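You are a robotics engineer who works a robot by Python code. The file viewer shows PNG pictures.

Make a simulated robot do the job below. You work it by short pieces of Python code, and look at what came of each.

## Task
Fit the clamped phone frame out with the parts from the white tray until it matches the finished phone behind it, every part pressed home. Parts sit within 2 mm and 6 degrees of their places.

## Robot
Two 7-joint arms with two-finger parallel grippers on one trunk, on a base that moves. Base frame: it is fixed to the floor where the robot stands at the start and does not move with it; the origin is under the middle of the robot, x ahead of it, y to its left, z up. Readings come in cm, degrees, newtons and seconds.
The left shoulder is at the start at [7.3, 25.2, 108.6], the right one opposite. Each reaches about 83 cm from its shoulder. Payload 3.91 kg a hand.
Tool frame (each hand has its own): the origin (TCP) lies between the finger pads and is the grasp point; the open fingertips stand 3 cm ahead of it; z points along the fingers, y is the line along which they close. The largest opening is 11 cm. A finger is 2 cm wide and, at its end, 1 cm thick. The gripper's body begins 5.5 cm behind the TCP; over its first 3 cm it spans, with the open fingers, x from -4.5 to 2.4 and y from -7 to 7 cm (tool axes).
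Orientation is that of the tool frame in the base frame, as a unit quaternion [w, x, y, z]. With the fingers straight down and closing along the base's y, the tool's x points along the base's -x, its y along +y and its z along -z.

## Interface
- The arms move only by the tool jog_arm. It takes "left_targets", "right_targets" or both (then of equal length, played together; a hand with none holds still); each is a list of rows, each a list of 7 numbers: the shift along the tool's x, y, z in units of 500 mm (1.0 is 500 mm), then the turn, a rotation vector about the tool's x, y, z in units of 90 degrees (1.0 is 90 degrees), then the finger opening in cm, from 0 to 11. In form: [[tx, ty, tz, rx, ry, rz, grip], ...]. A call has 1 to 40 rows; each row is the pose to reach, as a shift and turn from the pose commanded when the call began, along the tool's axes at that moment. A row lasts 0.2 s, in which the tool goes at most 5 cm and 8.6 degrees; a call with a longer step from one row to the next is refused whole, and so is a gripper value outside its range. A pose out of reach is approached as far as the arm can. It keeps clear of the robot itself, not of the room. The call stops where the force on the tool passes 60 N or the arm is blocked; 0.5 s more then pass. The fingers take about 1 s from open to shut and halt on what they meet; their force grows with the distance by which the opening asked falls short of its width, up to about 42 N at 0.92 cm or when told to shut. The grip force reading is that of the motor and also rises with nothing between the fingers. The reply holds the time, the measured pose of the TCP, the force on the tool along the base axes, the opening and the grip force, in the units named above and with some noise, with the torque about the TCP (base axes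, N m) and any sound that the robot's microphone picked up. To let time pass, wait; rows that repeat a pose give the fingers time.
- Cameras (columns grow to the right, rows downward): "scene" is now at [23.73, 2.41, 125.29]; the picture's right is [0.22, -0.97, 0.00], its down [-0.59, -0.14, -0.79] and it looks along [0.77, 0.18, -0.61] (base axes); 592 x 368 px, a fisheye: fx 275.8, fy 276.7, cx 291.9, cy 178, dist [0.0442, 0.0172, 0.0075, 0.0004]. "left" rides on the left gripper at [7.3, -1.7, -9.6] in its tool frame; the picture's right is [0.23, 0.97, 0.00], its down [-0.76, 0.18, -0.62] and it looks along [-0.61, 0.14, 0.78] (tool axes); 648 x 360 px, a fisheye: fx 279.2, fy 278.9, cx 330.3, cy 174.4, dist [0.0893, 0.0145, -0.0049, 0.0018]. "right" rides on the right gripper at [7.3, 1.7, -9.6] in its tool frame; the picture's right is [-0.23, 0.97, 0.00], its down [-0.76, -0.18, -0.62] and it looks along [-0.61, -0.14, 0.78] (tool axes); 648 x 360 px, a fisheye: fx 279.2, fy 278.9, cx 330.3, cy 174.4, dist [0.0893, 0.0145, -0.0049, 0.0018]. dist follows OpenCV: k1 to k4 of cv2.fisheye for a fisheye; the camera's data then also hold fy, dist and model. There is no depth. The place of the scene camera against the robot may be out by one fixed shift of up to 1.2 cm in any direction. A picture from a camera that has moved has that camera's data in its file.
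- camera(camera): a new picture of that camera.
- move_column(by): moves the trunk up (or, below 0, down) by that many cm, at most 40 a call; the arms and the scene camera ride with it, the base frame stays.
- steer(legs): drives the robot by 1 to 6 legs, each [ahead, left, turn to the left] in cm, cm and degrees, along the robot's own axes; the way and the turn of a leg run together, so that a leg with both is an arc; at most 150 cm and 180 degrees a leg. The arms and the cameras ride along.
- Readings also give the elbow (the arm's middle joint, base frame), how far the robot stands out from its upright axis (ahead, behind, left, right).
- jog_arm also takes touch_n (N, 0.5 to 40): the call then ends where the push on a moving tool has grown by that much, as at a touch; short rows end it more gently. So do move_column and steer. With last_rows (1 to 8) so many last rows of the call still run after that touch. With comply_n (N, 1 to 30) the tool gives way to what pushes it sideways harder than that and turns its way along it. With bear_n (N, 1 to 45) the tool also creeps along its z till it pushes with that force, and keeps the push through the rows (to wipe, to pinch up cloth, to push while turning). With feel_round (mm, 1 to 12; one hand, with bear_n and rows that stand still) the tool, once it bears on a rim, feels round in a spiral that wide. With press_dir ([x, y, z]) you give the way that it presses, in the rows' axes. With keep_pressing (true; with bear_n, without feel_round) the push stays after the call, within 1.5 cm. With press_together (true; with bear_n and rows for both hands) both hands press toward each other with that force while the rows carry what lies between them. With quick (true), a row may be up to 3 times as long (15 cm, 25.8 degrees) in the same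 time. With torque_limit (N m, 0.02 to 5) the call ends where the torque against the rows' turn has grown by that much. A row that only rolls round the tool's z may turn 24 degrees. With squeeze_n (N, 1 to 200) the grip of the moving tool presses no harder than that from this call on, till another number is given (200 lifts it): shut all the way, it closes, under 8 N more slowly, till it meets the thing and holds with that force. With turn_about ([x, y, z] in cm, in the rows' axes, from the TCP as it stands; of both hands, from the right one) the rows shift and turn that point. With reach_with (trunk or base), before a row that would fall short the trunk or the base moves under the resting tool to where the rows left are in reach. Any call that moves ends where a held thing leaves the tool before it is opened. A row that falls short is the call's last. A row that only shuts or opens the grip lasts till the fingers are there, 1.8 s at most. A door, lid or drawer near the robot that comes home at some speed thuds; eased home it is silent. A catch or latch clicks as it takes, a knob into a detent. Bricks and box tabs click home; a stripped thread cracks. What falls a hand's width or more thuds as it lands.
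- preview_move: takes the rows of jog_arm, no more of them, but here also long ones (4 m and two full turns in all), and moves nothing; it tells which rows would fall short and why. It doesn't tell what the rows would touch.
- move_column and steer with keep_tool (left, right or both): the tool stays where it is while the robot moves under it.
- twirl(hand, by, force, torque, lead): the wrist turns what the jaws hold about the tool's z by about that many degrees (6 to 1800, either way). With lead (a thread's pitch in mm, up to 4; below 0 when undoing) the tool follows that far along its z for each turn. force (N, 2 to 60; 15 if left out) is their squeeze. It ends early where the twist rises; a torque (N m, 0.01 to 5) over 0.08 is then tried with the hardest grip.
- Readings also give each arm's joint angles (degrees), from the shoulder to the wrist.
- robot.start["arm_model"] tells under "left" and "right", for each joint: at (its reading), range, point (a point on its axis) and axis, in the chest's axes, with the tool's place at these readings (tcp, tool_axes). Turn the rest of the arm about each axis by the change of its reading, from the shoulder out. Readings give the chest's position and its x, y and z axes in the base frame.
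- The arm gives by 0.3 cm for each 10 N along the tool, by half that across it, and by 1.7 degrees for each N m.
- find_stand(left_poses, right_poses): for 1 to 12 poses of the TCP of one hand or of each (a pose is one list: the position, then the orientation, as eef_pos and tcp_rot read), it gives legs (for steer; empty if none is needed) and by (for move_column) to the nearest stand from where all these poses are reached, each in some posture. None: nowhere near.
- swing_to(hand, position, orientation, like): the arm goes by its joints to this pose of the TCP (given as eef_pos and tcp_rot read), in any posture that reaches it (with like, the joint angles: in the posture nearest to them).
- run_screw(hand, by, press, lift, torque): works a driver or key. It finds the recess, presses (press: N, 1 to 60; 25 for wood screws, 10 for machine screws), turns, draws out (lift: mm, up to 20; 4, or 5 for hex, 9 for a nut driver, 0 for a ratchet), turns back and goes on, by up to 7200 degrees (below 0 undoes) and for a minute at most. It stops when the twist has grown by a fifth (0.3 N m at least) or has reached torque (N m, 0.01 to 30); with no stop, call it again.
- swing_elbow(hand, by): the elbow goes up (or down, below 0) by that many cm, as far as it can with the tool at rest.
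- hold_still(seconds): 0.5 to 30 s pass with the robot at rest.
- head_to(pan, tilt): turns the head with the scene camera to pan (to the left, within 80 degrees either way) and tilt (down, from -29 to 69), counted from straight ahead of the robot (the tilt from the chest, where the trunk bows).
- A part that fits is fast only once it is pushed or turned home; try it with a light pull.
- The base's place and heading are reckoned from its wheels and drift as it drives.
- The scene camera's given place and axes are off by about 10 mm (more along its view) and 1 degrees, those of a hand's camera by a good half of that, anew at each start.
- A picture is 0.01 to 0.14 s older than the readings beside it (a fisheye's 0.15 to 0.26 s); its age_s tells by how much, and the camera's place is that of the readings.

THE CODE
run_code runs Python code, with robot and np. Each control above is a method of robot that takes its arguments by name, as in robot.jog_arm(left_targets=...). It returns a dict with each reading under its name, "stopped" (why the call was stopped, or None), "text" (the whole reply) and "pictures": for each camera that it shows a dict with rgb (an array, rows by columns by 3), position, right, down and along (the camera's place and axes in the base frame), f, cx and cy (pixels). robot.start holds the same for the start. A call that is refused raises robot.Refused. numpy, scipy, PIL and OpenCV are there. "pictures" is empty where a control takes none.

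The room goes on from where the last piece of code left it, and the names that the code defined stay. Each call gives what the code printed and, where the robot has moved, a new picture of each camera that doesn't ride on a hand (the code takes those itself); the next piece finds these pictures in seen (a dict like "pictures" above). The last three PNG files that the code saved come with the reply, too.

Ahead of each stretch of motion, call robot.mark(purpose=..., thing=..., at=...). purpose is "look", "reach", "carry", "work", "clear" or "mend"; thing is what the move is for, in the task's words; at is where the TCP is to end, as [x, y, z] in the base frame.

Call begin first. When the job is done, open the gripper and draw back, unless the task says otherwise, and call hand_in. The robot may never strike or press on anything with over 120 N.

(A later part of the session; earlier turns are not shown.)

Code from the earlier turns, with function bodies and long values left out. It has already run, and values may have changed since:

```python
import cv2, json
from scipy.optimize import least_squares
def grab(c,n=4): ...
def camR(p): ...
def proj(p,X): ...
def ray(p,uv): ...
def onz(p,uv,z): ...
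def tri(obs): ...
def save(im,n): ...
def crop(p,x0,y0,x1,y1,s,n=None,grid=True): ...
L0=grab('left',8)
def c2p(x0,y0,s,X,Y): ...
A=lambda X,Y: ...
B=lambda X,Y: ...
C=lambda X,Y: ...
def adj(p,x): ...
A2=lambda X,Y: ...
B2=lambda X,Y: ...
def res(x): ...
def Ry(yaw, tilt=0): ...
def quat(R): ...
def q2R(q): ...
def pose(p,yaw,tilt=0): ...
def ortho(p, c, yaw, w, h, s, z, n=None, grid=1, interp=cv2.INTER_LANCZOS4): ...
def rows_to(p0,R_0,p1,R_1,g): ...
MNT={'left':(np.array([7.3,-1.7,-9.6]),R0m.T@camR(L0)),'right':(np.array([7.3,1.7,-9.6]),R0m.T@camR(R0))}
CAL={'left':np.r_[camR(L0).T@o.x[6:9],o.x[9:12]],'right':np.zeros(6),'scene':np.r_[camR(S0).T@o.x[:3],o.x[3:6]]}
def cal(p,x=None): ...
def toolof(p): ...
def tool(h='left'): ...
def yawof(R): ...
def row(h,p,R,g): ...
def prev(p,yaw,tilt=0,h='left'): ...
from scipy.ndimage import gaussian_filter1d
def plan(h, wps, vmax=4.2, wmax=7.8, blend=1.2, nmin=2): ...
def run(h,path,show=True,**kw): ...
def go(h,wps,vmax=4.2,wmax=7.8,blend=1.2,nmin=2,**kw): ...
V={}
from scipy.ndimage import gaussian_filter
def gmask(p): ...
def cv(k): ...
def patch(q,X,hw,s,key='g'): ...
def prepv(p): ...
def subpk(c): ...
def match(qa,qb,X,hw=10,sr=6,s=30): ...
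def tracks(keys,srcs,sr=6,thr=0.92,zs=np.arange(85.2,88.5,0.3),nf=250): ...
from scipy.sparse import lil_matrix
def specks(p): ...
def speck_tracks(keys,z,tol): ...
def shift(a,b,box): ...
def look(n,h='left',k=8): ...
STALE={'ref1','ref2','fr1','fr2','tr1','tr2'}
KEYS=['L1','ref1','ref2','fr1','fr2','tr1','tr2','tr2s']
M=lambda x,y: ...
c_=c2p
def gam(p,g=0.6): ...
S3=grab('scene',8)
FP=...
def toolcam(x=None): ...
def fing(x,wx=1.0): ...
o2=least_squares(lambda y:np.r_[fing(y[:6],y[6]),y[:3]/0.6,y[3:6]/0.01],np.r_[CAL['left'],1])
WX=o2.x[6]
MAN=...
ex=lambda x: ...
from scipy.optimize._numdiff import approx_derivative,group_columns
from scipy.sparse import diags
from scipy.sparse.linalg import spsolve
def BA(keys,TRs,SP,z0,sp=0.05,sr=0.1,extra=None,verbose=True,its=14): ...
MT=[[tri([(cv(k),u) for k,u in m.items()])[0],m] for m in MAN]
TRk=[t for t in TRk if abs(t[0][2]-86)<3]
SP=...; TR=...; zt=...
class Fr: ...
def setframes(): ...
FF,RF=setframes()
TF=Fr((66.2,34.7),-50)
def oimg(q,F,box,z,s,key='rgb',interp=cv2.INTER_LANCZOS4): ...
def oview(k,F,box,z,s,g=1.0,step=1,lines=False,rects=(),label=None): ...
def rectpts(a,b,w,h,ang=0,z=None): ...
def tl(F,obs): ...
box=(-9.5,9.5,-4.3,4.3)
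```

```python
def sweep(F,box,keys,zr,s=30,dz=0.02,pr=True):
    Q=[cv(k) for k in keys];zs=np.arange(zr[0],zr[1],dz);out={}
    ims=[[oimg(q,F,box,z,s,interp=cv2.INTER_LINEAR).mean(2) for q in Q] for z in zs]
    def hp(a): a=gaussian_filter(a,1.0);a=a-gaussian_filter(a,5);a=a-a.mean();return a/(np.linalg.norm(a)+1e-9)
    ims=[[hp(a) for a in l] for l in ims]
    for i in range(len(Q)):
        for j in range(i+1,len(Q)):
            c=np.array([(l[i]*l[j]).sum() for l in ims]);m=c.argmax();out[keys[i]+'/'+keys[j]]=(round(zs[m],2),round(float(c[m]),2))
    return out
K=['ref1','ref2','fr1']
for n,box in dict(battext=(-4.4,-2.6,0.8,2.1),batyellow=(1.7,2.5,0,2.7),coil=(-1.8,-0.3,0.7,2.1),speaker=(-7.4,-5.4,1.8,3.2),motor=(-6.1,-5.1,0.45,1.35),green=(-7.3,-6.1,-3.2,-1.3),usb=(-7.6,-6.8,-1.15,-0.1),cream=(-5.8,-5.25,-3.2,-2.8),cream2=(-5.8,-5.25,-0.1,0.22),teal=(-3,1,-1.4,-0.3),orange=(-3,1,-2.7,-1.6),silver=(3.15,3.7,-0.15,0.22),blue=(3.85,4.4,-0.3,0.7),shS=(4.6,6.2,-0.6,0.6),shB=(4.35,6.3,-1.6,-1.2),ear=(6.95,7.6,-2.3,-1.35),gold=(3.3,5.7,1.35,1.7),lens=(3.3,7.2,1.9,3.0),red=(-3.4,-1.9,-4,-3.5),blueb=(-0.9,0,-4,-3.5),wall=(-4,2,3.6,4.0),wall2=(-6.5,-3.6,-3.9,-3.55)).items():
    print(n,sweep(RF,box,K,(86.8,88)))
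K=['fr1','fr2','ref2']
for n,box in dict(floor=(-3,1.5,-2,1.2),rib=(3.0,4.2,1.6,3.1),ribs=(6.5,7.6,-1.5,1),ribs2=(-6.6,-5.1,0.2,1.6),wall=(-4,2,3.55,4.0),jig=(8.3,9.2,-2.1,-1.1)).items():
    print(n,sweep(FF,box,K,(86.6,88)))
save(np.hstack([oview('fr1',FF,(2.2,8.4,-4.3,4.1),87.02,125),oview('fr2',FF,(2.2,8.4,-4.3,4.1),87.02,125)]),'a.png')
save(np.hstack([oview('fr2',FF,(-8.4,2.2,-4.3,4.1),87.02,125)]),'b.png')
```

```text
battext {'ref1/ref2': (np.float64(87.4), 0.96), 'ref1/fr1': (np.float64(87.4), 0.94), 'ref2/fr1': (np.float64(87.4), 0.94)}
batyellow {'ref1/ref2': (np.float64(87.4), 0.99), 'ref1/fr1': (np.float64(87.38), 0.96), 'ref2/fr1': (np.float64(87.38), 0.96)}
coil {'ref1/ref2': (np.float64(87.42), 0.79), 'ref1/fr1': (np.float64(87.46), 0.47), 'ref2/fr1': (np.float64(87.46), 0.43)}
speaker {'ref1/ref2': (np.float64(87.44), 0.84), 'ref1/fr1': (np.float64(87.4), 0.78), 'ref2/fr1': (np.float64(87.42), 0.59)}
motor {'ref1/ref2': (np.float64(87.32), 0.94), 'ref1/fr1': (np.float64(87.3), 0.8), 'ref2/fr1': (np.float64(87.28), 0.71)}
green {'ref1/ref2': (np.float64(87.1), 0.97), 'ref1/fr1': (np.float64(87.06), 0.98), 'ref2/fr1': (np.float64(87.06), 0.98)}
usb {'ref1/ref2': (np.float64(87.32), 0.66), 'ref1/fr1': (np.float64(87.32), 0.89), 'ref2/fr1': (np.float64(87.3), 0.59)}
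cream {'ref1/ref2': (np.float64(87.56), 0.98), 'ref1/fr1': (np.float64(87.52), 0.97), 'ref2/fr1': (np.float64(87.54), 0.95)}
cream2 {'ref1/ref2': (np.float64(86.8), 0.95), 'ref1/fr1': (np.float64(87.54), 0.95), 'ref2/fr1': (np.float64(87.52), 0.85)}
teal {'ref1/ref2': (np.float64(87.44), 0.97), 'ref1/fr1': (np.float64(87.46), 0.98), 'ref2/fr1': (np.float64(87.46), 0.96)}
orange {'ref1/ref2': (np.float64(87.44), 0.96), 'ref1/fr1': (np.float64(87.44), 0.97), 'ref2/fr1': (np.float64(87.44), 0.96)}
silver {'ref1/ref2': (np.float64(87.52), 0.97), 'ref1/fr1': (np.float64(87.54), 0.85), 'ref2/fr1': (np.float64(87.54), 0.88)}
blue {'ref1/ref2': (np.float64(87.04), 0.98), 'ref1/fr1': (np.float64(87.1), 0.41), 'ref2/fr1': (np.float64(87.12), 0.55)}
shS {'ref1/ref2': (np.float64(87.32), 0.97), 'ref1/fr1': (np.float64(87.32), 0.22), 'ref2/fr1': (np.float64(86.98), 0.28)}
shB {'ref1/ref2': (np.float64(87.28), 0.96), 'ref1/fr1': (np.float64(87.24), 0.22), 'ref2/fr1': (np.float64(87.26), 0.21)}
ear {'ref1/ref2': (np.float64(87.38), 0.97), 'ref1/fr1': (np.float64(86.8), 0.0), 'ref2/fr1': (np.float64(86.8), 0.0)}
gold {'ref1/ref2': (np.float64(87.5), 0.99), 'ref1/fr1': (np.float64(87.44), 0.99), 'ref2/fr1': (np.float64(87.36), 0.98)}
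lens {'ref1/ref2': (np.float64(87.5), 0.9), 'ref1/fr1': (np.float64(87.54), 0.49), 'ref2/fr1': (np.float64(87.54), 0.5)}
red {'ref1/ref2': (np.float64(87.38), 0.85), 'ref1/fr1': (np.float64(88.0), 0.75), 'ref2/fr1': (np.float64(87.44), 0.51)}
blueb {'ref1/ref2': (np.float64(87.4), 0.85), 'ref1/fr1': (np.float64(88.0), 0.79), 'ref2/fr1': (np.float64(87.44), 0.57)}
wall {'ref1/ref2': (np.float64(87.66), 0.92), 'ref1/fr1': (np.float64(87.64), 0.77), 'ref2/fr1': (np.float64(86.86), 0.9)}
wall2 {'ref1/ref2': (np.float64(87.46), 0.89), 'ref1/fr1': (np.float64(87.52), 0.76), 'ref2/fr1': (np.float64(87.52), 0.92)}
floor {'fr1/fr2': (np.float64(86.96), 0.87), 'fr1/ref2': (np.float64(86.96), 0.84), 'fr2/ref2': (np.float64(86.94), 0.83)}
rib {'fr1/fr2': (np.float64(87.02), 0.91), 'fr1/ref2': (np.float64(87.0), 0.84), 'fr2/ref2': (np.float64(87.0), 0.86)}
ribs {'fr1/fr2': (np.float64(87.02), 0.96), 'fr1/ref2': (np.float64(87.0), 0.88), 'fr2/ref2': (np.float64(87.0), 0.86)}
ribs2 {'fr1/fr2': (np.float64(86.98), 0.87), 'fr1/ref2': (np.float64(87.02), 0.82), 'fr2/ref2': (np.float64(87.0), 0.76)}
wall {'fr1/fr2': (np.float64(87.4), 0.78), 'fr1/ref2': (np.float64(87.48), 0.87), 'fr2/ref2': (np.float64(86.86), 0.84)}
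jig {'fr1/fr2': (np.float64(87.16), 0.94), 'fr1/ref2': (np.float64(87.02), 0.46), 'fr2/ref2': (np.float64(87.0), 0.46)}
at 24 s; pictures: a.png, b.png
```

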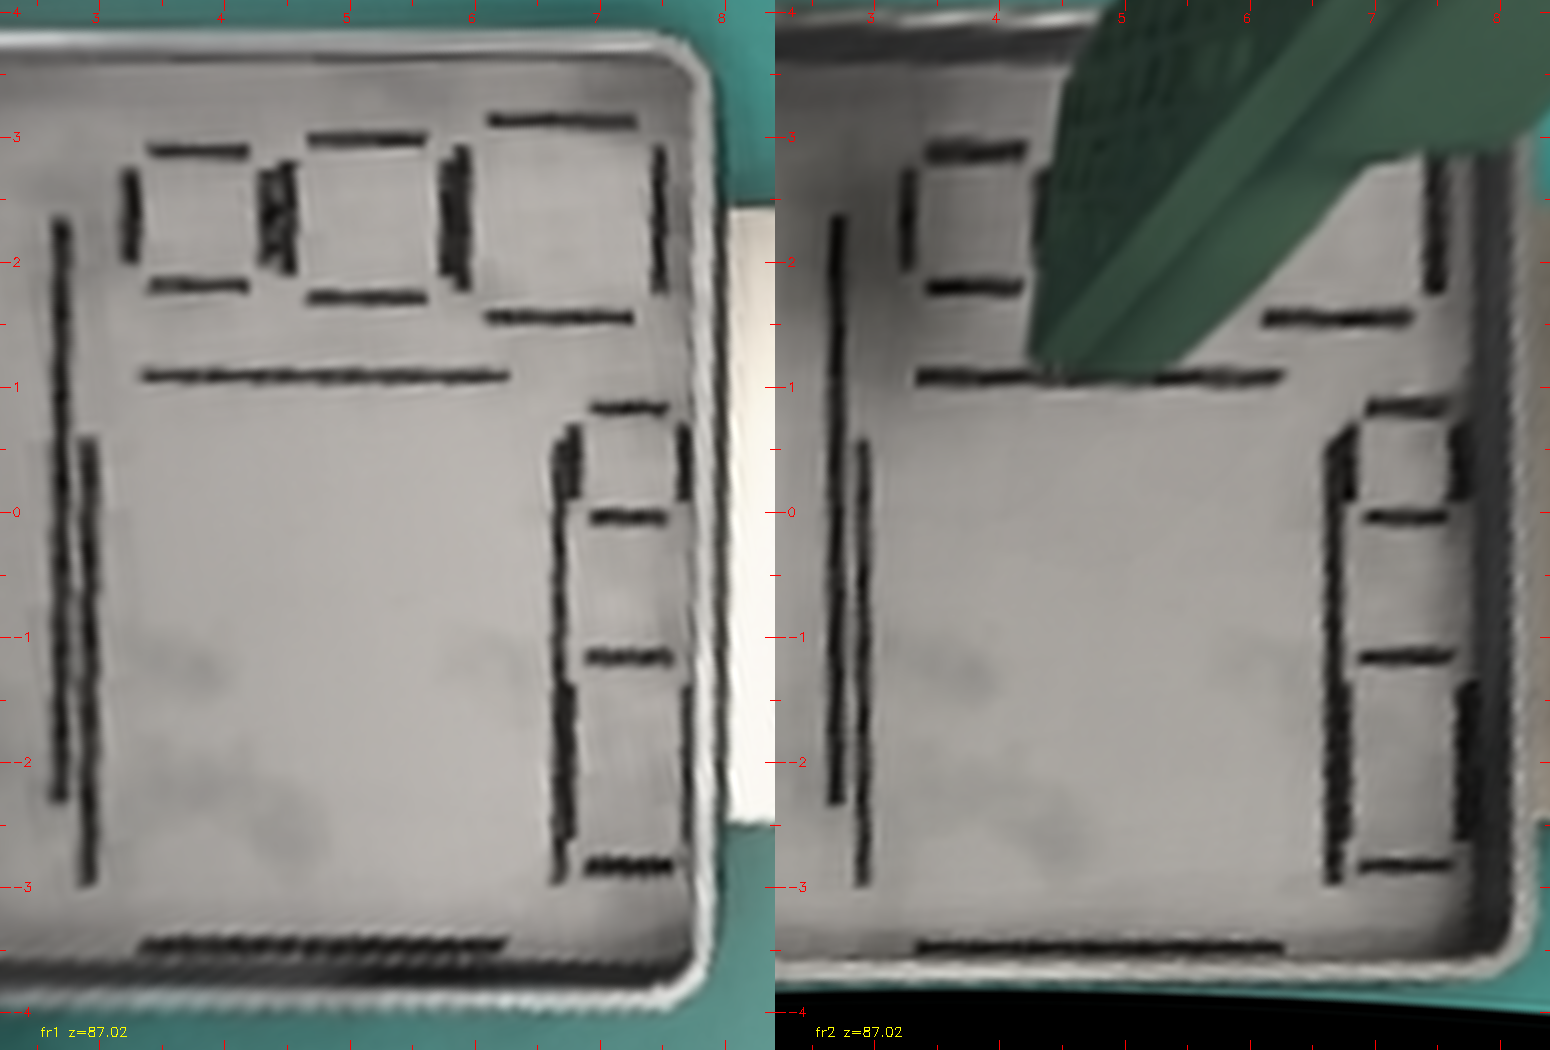

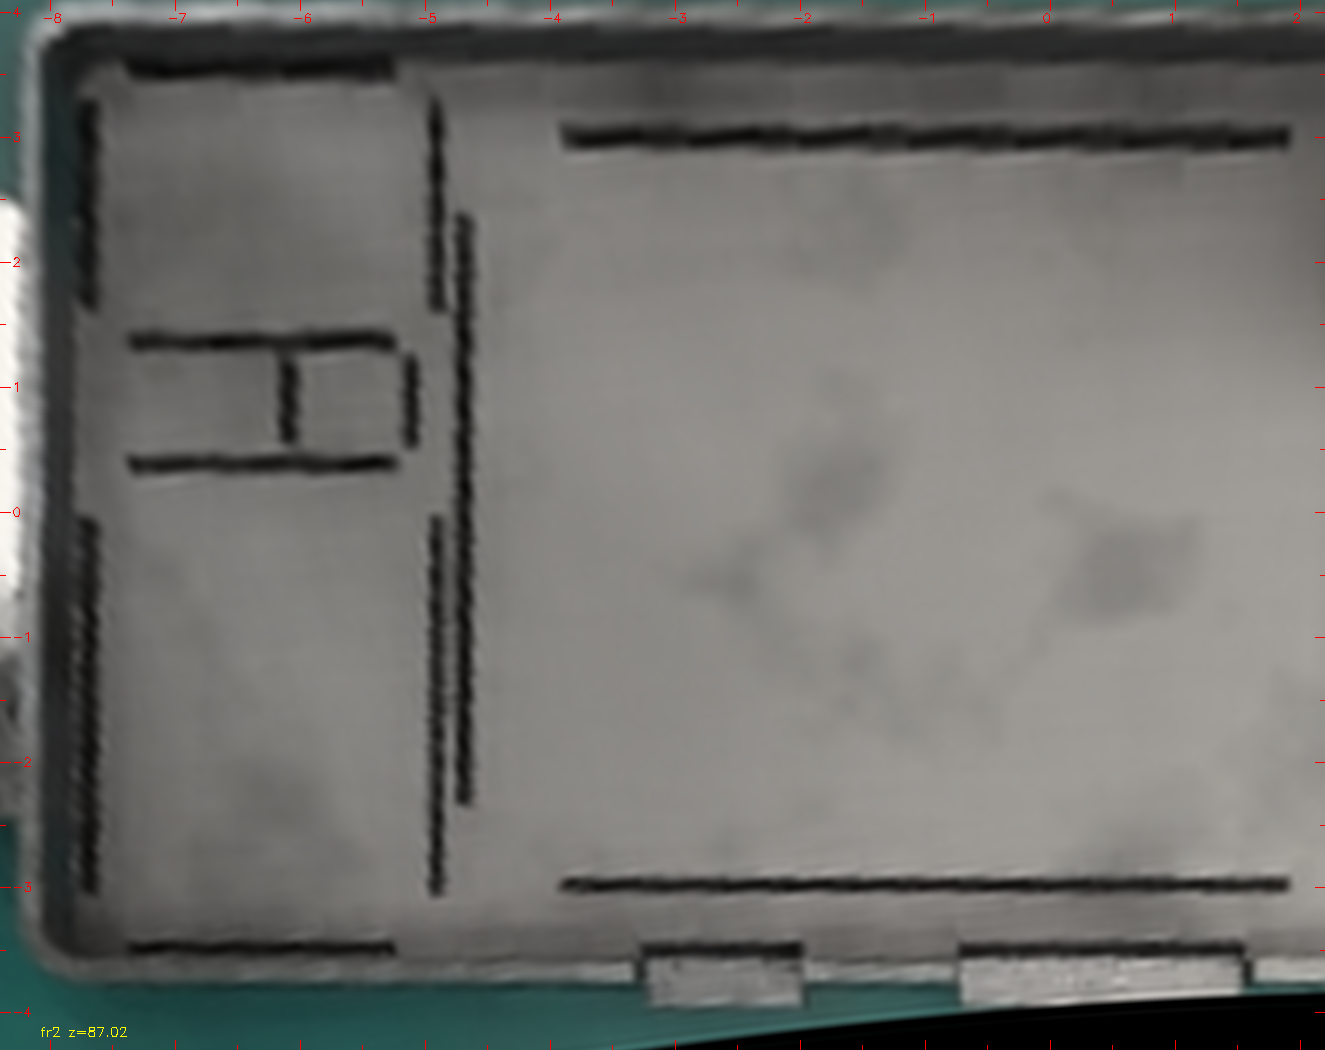

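```python
box=(-15,15,-10,10)
save(oview('L1',TF,box,86.1,52),'a.png')
save(oview('tr1',TF,(-3,15,-10,10),86.1,62),'b.png')
save(oview('tr2s',TF,(-15,3,-10,10),86.1,62),'c.png')
```

```text
at 24 s; pictures: a.png, b.png, c.png
```

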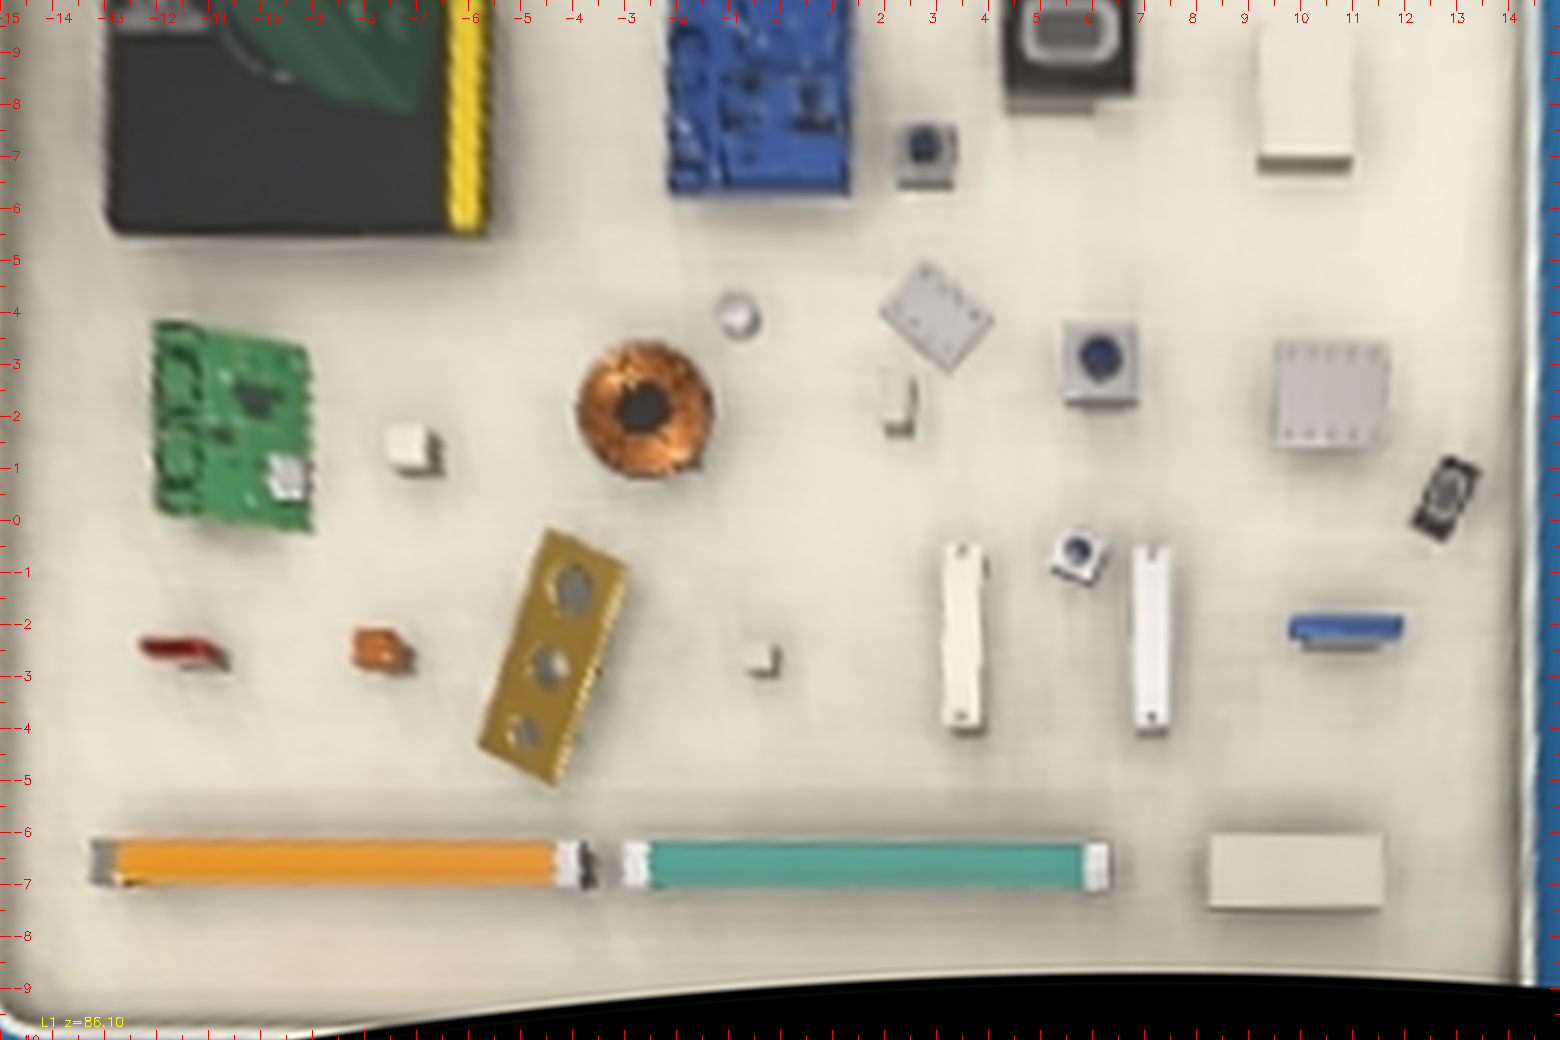

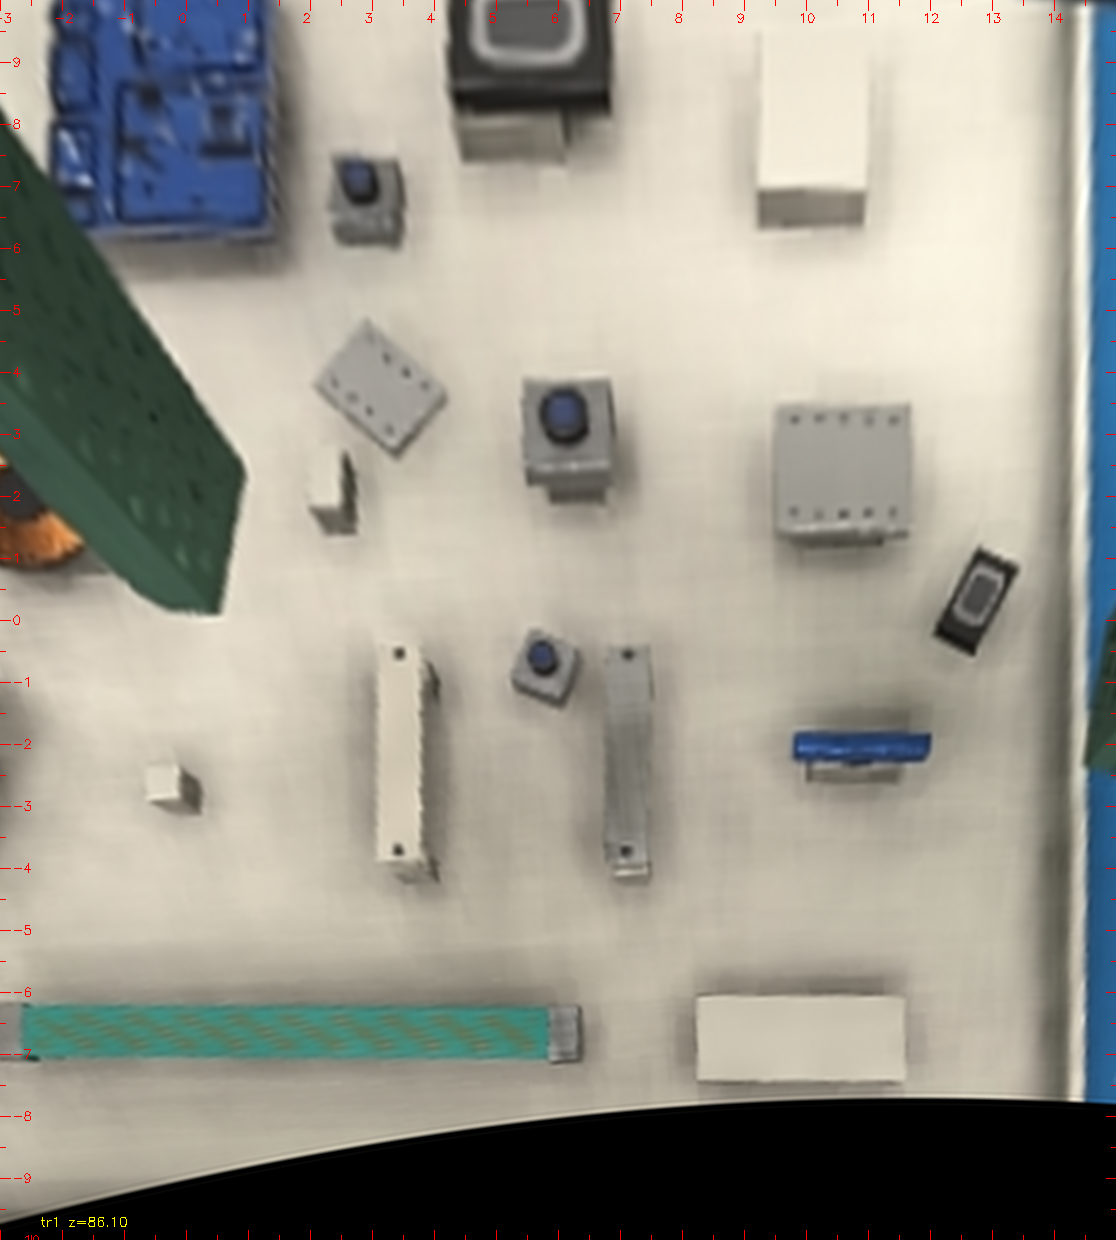

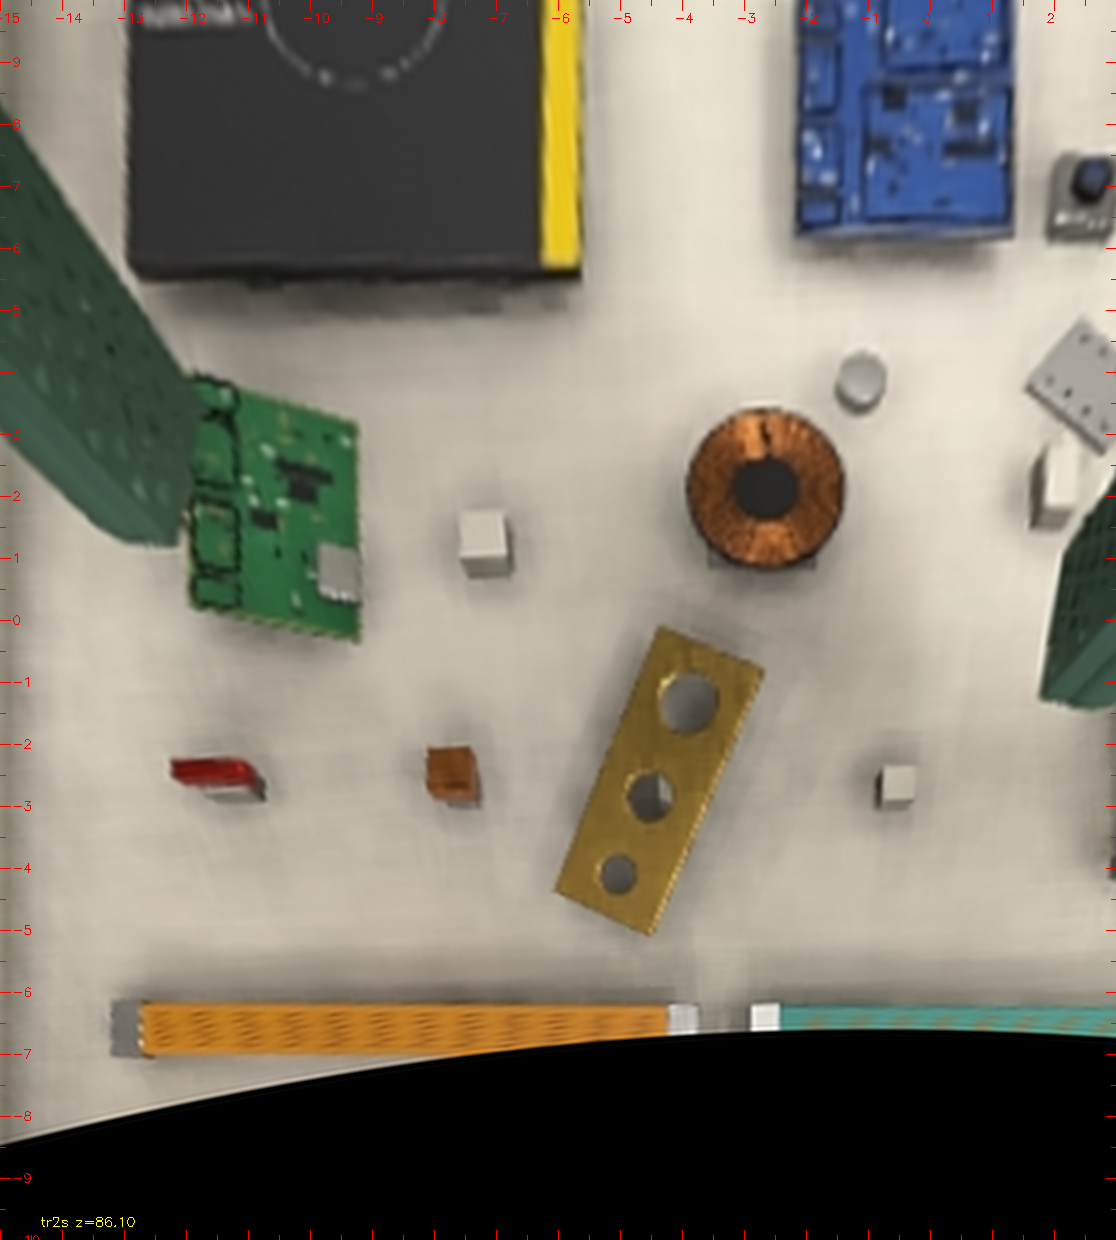

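```python
K=['tr1','tr2s','L1']
def sw(*a,**k): return {kk:(float(v[0]),v[1]) for kk,v in sweep(*a,**k).items()}
for n,box in dict(batring=(-11,-7.5,8.3,10),batyel=(-6.6,-5.9,6.2,10),blue=(-1.8,1.1,6.8,10.3),coil=(-3.4,-1.9,1.4,2.9),speaker=(4.5,6.6,8.7,9.9),motor=(-1.6,-0.2,3.2,4.6),shS=(2.0,3.9,3.0,4.8),camM=(2.1,3.4,6.4,7.6),camB=(5.6,6.7,2.7,3.8),camS=(5.2,6.3,-1.2,-0.1),shB=(9.6,11.5,1.6,3.4),ear=(12.2,13.4,-0.3,1.1),blueb=(9.6,12.2,-2.2,-1.6),redb=(-12.4,-11,-2.6,-2.1),org=(-8.3,-7.3,-2.8,-1.9),cream=(3.1,3.7,-3.9,-3.4),silver=(6.8,7.4,-3.9,-3.4),teal=(5.3,6.5,-7.2,-6.0),orange=(-13.4,-12.2,-7.2,-6),ped=(8,11.8,-7.6,-5.9),ped2=(-7.7,-6.7,1.1,1.9),floor=(-3,2,-5.5,-3.5),rim=(14,14.8,-3,3)).items():
    print(n,sw(TF,box,K,(84.8,87)))
save(np.vstack([oview('ref2',RF,(-4,2.2,-4.4,-3),87.45,240),oview('ref1',RF,(-4,2.2,-4.4,-3),87.45,240),oview('fr1',RF,(-4,2.2,-4.4,-3),87.45,240),oview('fr2',FF,(-4,2.2,-4.4,-3),87.2,240)]),'a.png')
save(np.vstack([crop(gam(V['fr1']),0,35,130,85,11),crop(gam(V['fr2']),260,0,390,30,11),crop(gam(S3),280,275,345,300,22)]),'b.png')
```

```text
batring {'tr1/tr2s': (86.64, 0.35), 'tr1/L1': (86.54, 0.35), 'tr2s/L1': (86.54, 0.43)}
batyel {'tr1/tr2s': (85.26, 0.07), 'tr1/L1': (85.06, 0.22), 'tr2s/L1': (86.4, 0.93)}
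blue {'tr1/tr2s': (86.12, 0.82), 'tr1/L1': (86.14, 0.74), 'tr2s/L1': (86.12, 0.74)}
coil {'tr1/tr2s': (85.24, 0.37), 'tr1/L1': (86.06, 0.34), 'tr2s/L1': (85.96, 0.6)}
speaker {'tr1/tr2s': (86.44, 0.97), 'tr1/L1': (86.5, 0.95), 'tr2s/L1': (86.46, 0.91)}
motor {'tr1/tr2s': (85.22, 0.1), 'tr1/L1': (86.2, 0.03), 'tr2s/L1': (85.44, 0.6)}
shS {'tr1/tr2s': (85.4, 0.26), 'tr1/L1': (85.46, 0.74), 'tr2s/L1': (85.38, 0.5)}
camM {'tr1/tr2s': (85.44, 0.73), 'tr1/L1': (85.44, 0.81), 'tr2s/L1': (85.44, 0.8)}
camB {'tr1/tr2s': (84.98, 0.32), 'tr1/L1': (86.78, 0.81), 'tr2s/L1': (87.0, 0.15)}
camS {'tr1/tr2s': (85.42, 0.62), 'tr1/L1': (85.54, 0.79), 'tr2s/L1': (85.46, 0.46)}
shB {'tr1/tr2s': (86.24, 0.94), 'tr1/L1': (86.3, 0.9), 'tr2s/L1': (86.24, 0.89)}
ear {'tr1/tr2s': (85.38, 0.63), 'tr1/L1': (85.4, 0.86), 'tr2s/L1': (85.36, 0.66)}
blueb {'tr1/tr2s': (86.46, 0.8), 'tr1/L1': (86.44, 0.85), 'tr2s/L1': (86.44, 0.85)}
redb {'tr1/tr2s': (86.42, 0.95), 'tr1/L1': (86.44, 0.97), 'tr2s/L1': (86.7, 0.95)}
org {'tr1/tr2s': (86.46, 0.96), 'tr1/L1': (86.5, 0.95), 'tr2s/L1': (86.48, 0.9)}
cream {'tr1/tr2s': (86.46, 0.92), 'tr1/L1': (86.44, 0.92), 'tr2s/L1': (86.48, 0.91)}
silver {'tr1/tr2s': (86.48, 0.88), 'tr1/L1': (86.52, 0.75), 'tr2s/L1': (86.42, 0.8)}
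teal {'tr1/tr2s': (85.6, 0.18), 'tr1/L1': (86.46, 0.47), 'tr2s/L1': (86.3, 0.23)}
orange {'tr1/tr2s': (86.3, 0.81), 'tr1/L1': (86.3, 0.9), 'tr2s/L1': (86.1, 0.74)}
ped {'tr1/tr2s': (85.94, 0.66), 'tr1/L1': (85.92, 0.93), 'tr2s/L1': (85.92, 0.7)}
ped2 {'tr1/tr2s': (85.92, 0.8), 'tr1/L1': (85.92, 0.95), 'tr2s/L1': (86.22, 0.82)}
floor {'tr1/tr2s': (85.36, 0.71), 'tr1/L1': (85.54, 0.68), 'tr2s/L1': (86.26, 0.62)}
rim {'tr1/tr2s': (86.04, 0.93), 'tr1/L1': (85.98, 0.96), 'tr2s/L1': (86.02, 0.93)}
at 24 s; pictures: a.png, b.png
```

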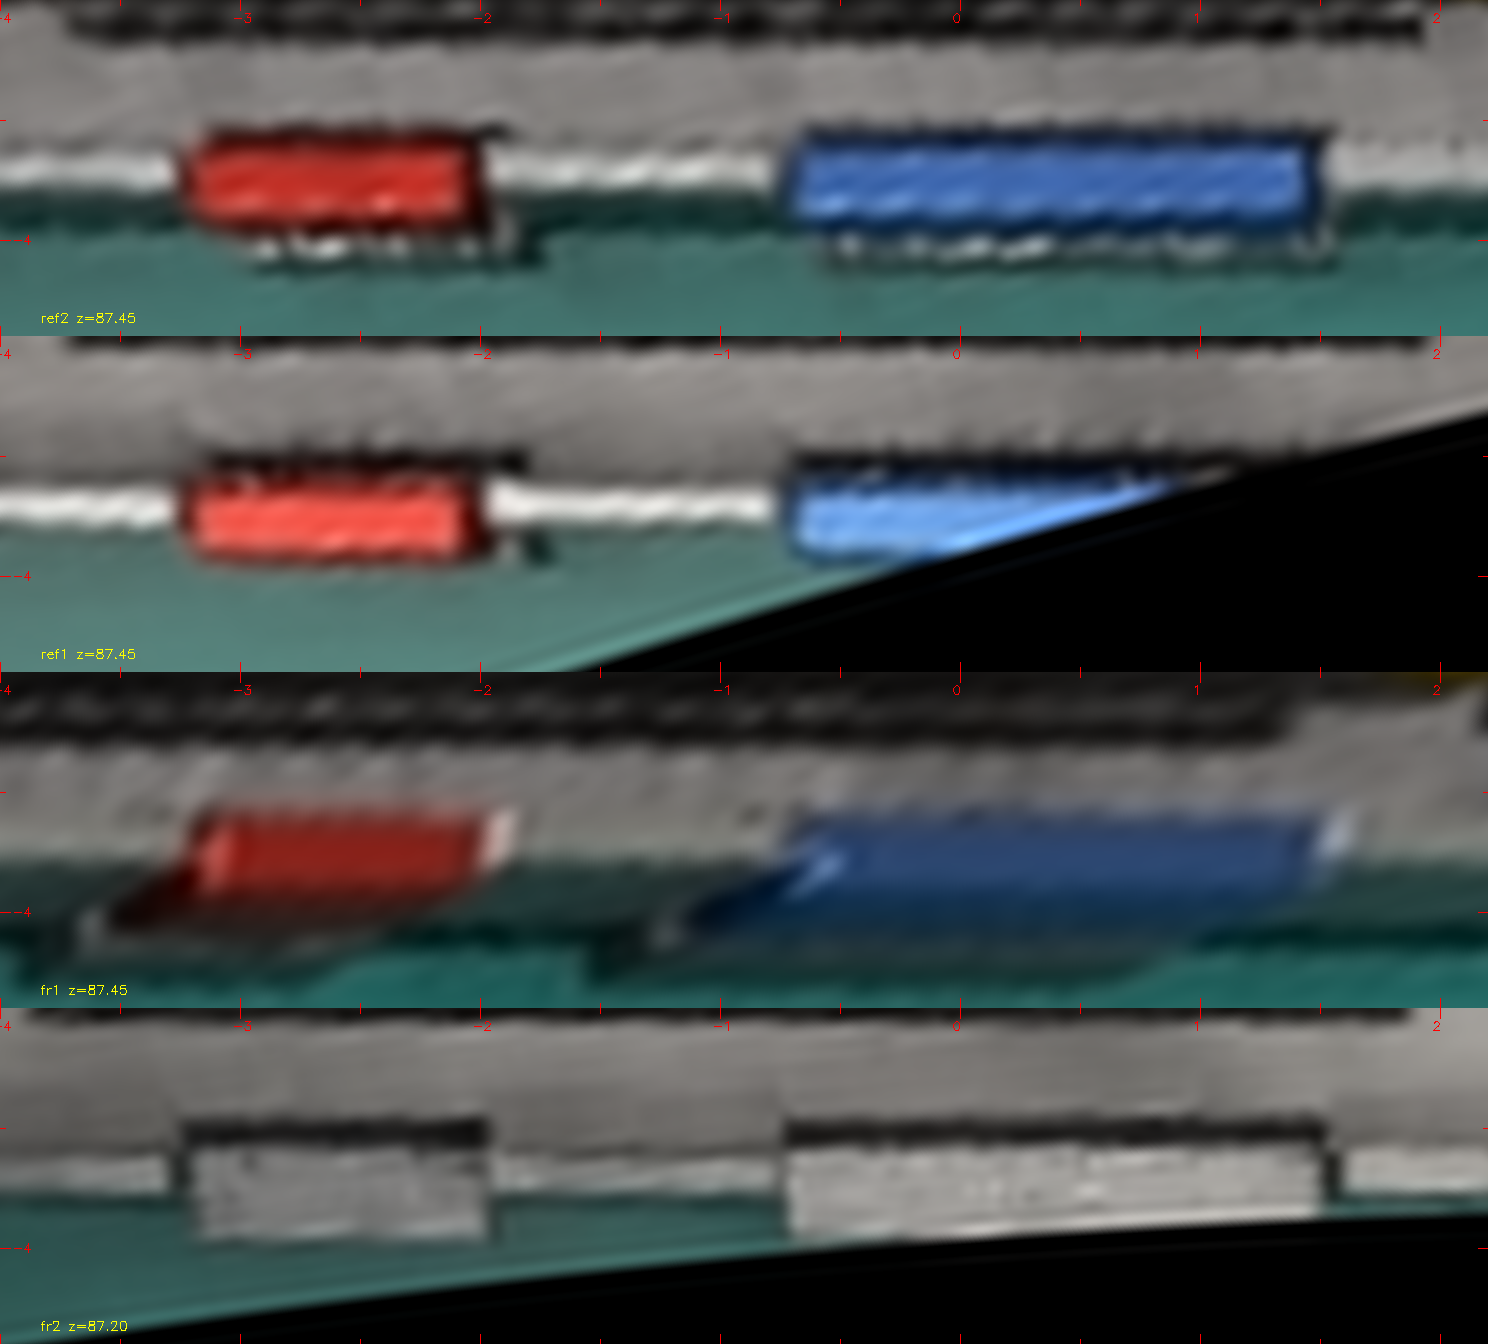

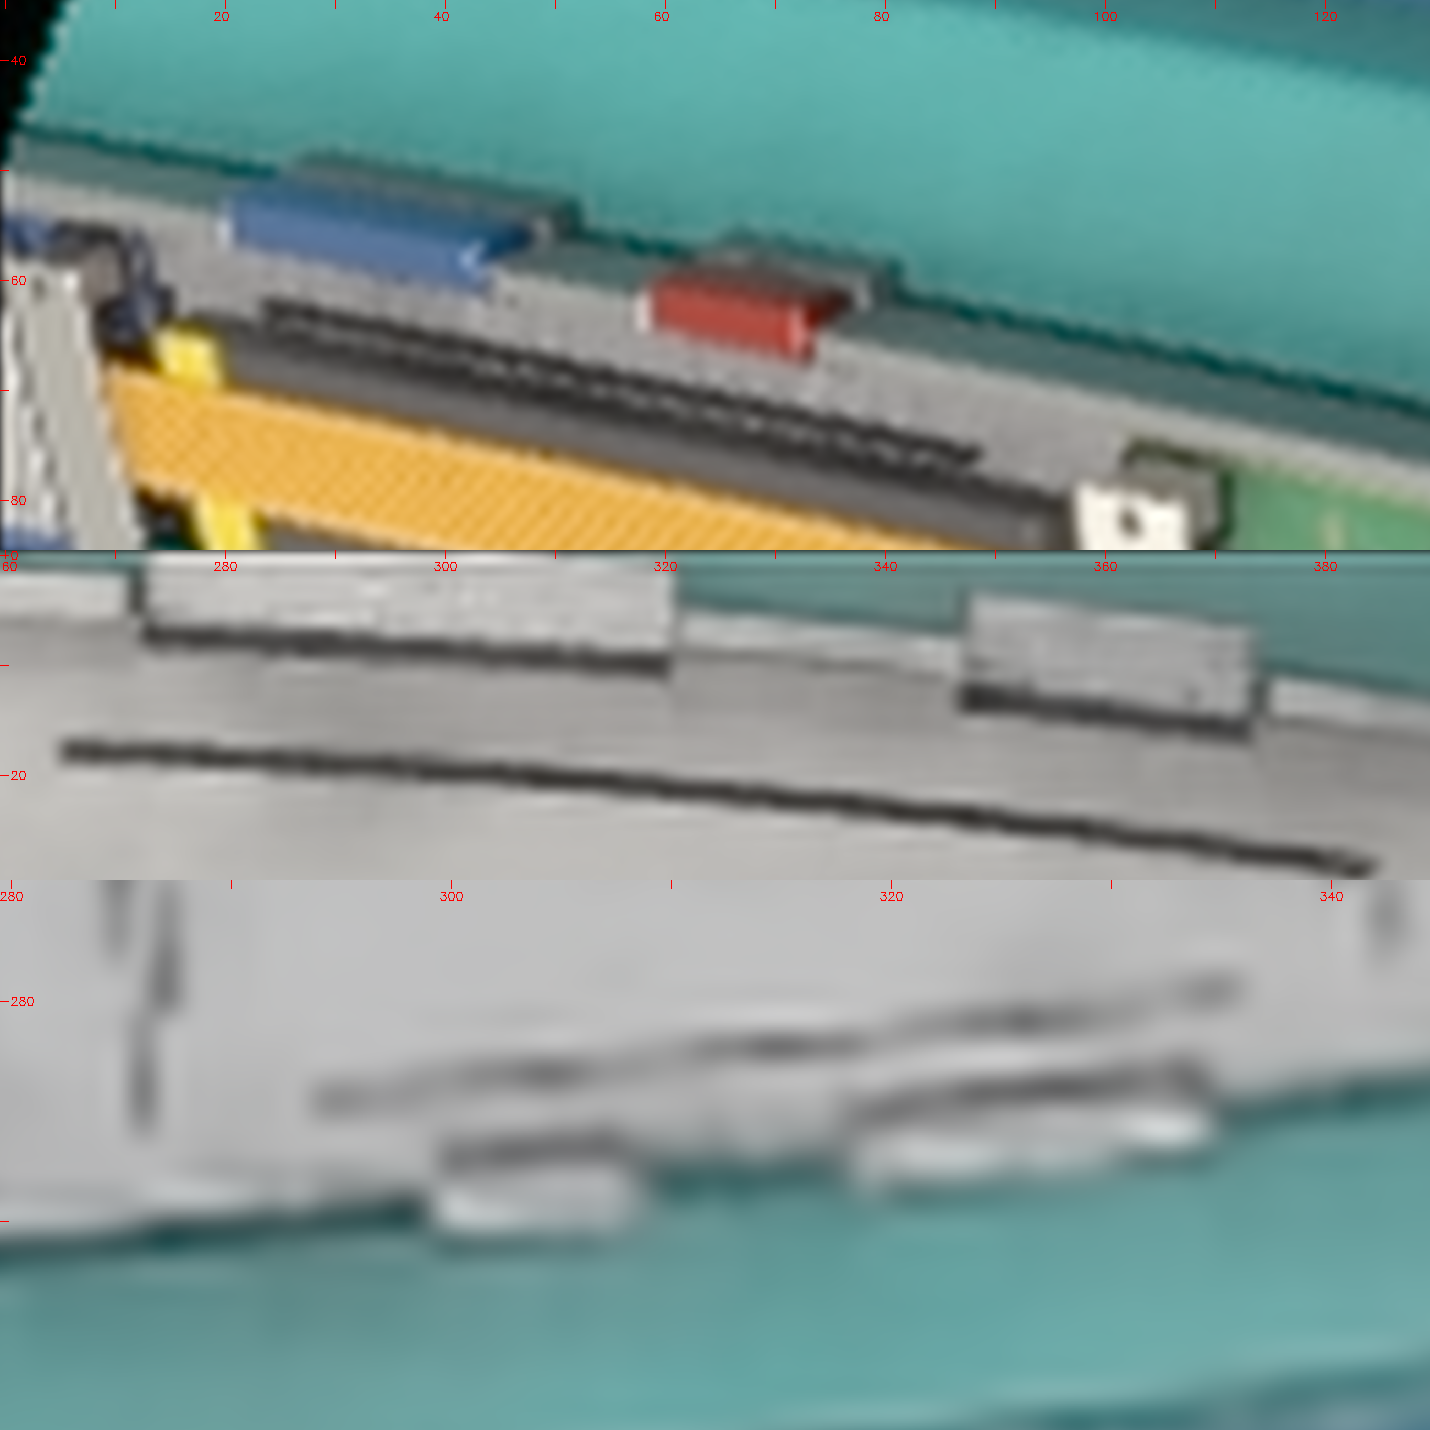

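```python
def gmask(p):
    m=np.ones((360,648),np.uint8);w=p.get('width',11);q=toolcam()
    poly=np.array([(0,440),(230,440),(330,470),(438,512),(800,578),(1108,610),(1335,625),(1560,700),(1560,870),(0,870)])/2.4
    cv2.fillPoly(m,[poly.round().astype(np.int32)],0)
    for s in(-1,1):
        for (z0,z1,t) in[(-5,1.4,1.9),(1,3.05,1.1)]:
            P_=np.array([[x,s*(w/2+y),z] for x in(-1.1,1.1) for y in(-0.05,t) for z in np.linspace(z0,z1,4)])
            cv2.fillConvexPoly(m,cv2.convexHull(proj(q,P_).round().astype(np.int32)),0)
    yy,xx=np.mgrid[:360,:648]; m[np.hypot(xx-330,yy-174)>335]=0; m[:2]=0;m[:,:2]=0;m[:,-2:]=0
    return m
def go(h,wps,vmax=4.2,wmax=7.8,blend=1.2,nmin=2,settle=2,**kw):
    path=plan(h,wps,vmax,wmax,blend,nmin);return run(h,path+[path[-1]]*settle,**kw)
LM=[t for t in TR+MT if len(t[1])>=2]+SP
def register(k,LMs=None,pr=True,sp=0.08,sr=0.15,thr=0.85):
    LMs=LM if LMs is None else LMs;p=V[k];Q={}
    for it,srr in enumerate((8,3)):
        q=cv(k);obs=[]
        for t in LMs:
            X=t[0];d=X-q['position'];dn=np.linalg.norm(d)
            if dn>32 or -d[2]/dn<0.55: continue
            u=proj(q,X)
            if not(6<u[0]<642 and 6<u[1]<354) or not p['mask'][int(u[1]),int(u[0])]: continue
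            cand=[j for j in t[1] if j!=k]
            for j in cand:
                if j not in Q: Q[j]=cv(j)
            if not cand: continue
            j=min(cand,key=lambda j:np.linalg.norm((X-Q[j]['position'])/np.linalg.norm(X-Q[j]['position'])-d/dn)+0.02*np.linalg.norm(X-Q[j]['position']))
            mm=match(Q[j],q,X,sr=srr)
            if mm and mm[1]>thr:
                # keep the source view's own residual out
                Xs=onz(Q[j],t[1][j],X[2]);obs.append((t,X,proj(q,onz(q,mm[0],X[2])+(Xs-X))))
        if len(obs)<4: print('register: few',len(obs));return
        Xs=np.array([o[1] for o in obs]);U=np.array([o[2] for o in obs]);sig=np.r_[[sp]*3,[np.radians(sr)]*3]
        x=p['dx'].copy()
        for c in(6,3,1.5,1.5):
            p['dx']=x;e=np.linalg.norm(proj(cv(k),Xs)-U,axis=1)/0.25;w=1/np.sqrt(1+(e/c)**2) if c<6 else np.ones(len(e))
            def f(x):
                p['dx']=x;return np.r_[((proj(cv(k),Xs)-U)/0.25*w[:,None]).ravel(),x/sig]
            o_=least_squares(f,x,x_scale=sig);x=o_.x
        p['dx']=x
    e=np.linalg.norm(proj(cv(k),Xs)-U,axis=1)
    for (t,X,u),ee in zip(obs,e):
        if ee<0.7: t[1][k]=u
    tp,tR=tpose(k)
    if pr: print(f'{k}: n={len(obs)} med={np.median(e):.2f} bad={(e>.7).sum()} tool',tp.round(3),round(yawof(tR),2),'tilt',np.degrees(tR[:2,2]).round(2),'| vis-cmd',(tp-p['cmd'][0]).round(3),'vis-cam',(tp-toolof(p)[0]).round(3),'tip-cmd',(tp+3*tR[:,2]-p['cmd'][0]-3*p['cmd'][1][:,2]).round(3))
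def tpose(k):
    q=cv(k);c=toolcam();R=camR(q)@camR(c).T;return q['position']-R@c['position'],R
def edges(k,F,a,b,w,h,ang,z,rng=0.1,span=0.75,nseg=2,s=100,spans=None):
    # offsets (outward +) of the strongest colour edges near the rectangle's sides
    q=cv(k);t=np.radians(ang);ea=np.array([np.cos(t),np.sin(t)]);eb=np.array([-np.sin(t),np.cos(t)]);out={}
    for n,nv,tv,d,L in[('L',-ea,eb,w/2,h),('R',ea,eb,w/2,h),('B',-eb,ea,h/2,w),('T',eb,ea,h/2,w)]:
        res=[]
        segs=spans.get(n) if spans and n in spans else [(-span*L/2+i*span*L/nseg,-span*L/2+(i+1)*span*L/nseg) for i in range(nseg)]
        for s0,s1 in segs:
            o_=np.arange(-rng-0.05,rng+0.0501,1/s);l=np.linspace(s0,s1,30)
            P_=np.array([a,b])+(d+o_)[None,:,None]*nv+l[:,None,None]*tv
            uv=proj(q,F.w(P_[...,0],P_[...,1],z)).astype(np.float32)
            pr=cv2.remap(q['rgb'].astype(np.float32),uv[...,0],uv[...,1],cv2.INTER_CUBIC).mean(0)
            g=np.linalg.norm(gaussian_filter1d(pr,1.5,axis=0,order=1),axis=1);g2=np.where(abs(o_)<=rng,g,0);i=g2.argmax()
            dd=0.5*(g[i-1]-g[i+1])/(g[i-1]-2*g[i]+g[i+1]-1e-9)
            res.append(((s0+s1)/2,o_[i]+np.clip(dd,-1,1)/s,g[i]))
        out[n]=res
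    return out
def pe(e): print('  '.join(n+': '+' '.join(f'{o_:+.3f}({g:.0f})' for _,o_,g in r) for n,r in e.items()))
def TCP(F,a,b,ztip): return F.w(a,b,ztip+3.0)
robot.mark(purpose='reach',thing='blue main board',at=TCP(TF,-0.42,8.55,86.0).round(1).tolist())
r=go('left',[(TCP(TF,-0.42,8.55,87.6),40,4.7)]);print(r['left_joint angles'])
look('b1');register('b1')
crop(V['b1'],0,0,648,360,2.2,'a.png',grid=False)
save(np.hstack([oview('b1',TF,(-3,2.2,5.8,11.3),86.12,150),oview('tr2s',TF,(-3,2.2,5.8,11.3),86.12,150)]),'b.png')
```

```text
t=25.0 cmd [72.48 40.52 90.6 ] 40.0 cam [72.34 40.43 90.63] 39.78 [-0.08  0.25] meas [72.4, 40.28, 90.64] F [-0.3, -0.5, -1.2] w 4.67 0.0
    ["left joints allow a turn about the tool's z of: [30.0, -310.0]"]
[120.5, 41.3, -87.8, 68.7, -91.1, 92.0, -139.0]
b1: n=40 med=0.53 bad=16 tool [72.44  40.371 90.553] 39.8 tilt [-0.11  0.27] | vis-cmd [-0.04  -0.147 -0.047] vis-cam [ 0.102 -0.058 -0.076] tip-cmd [-0.045 -0.133 -0.047]
at 25 s; pictures: scene, a.png, b.png
```

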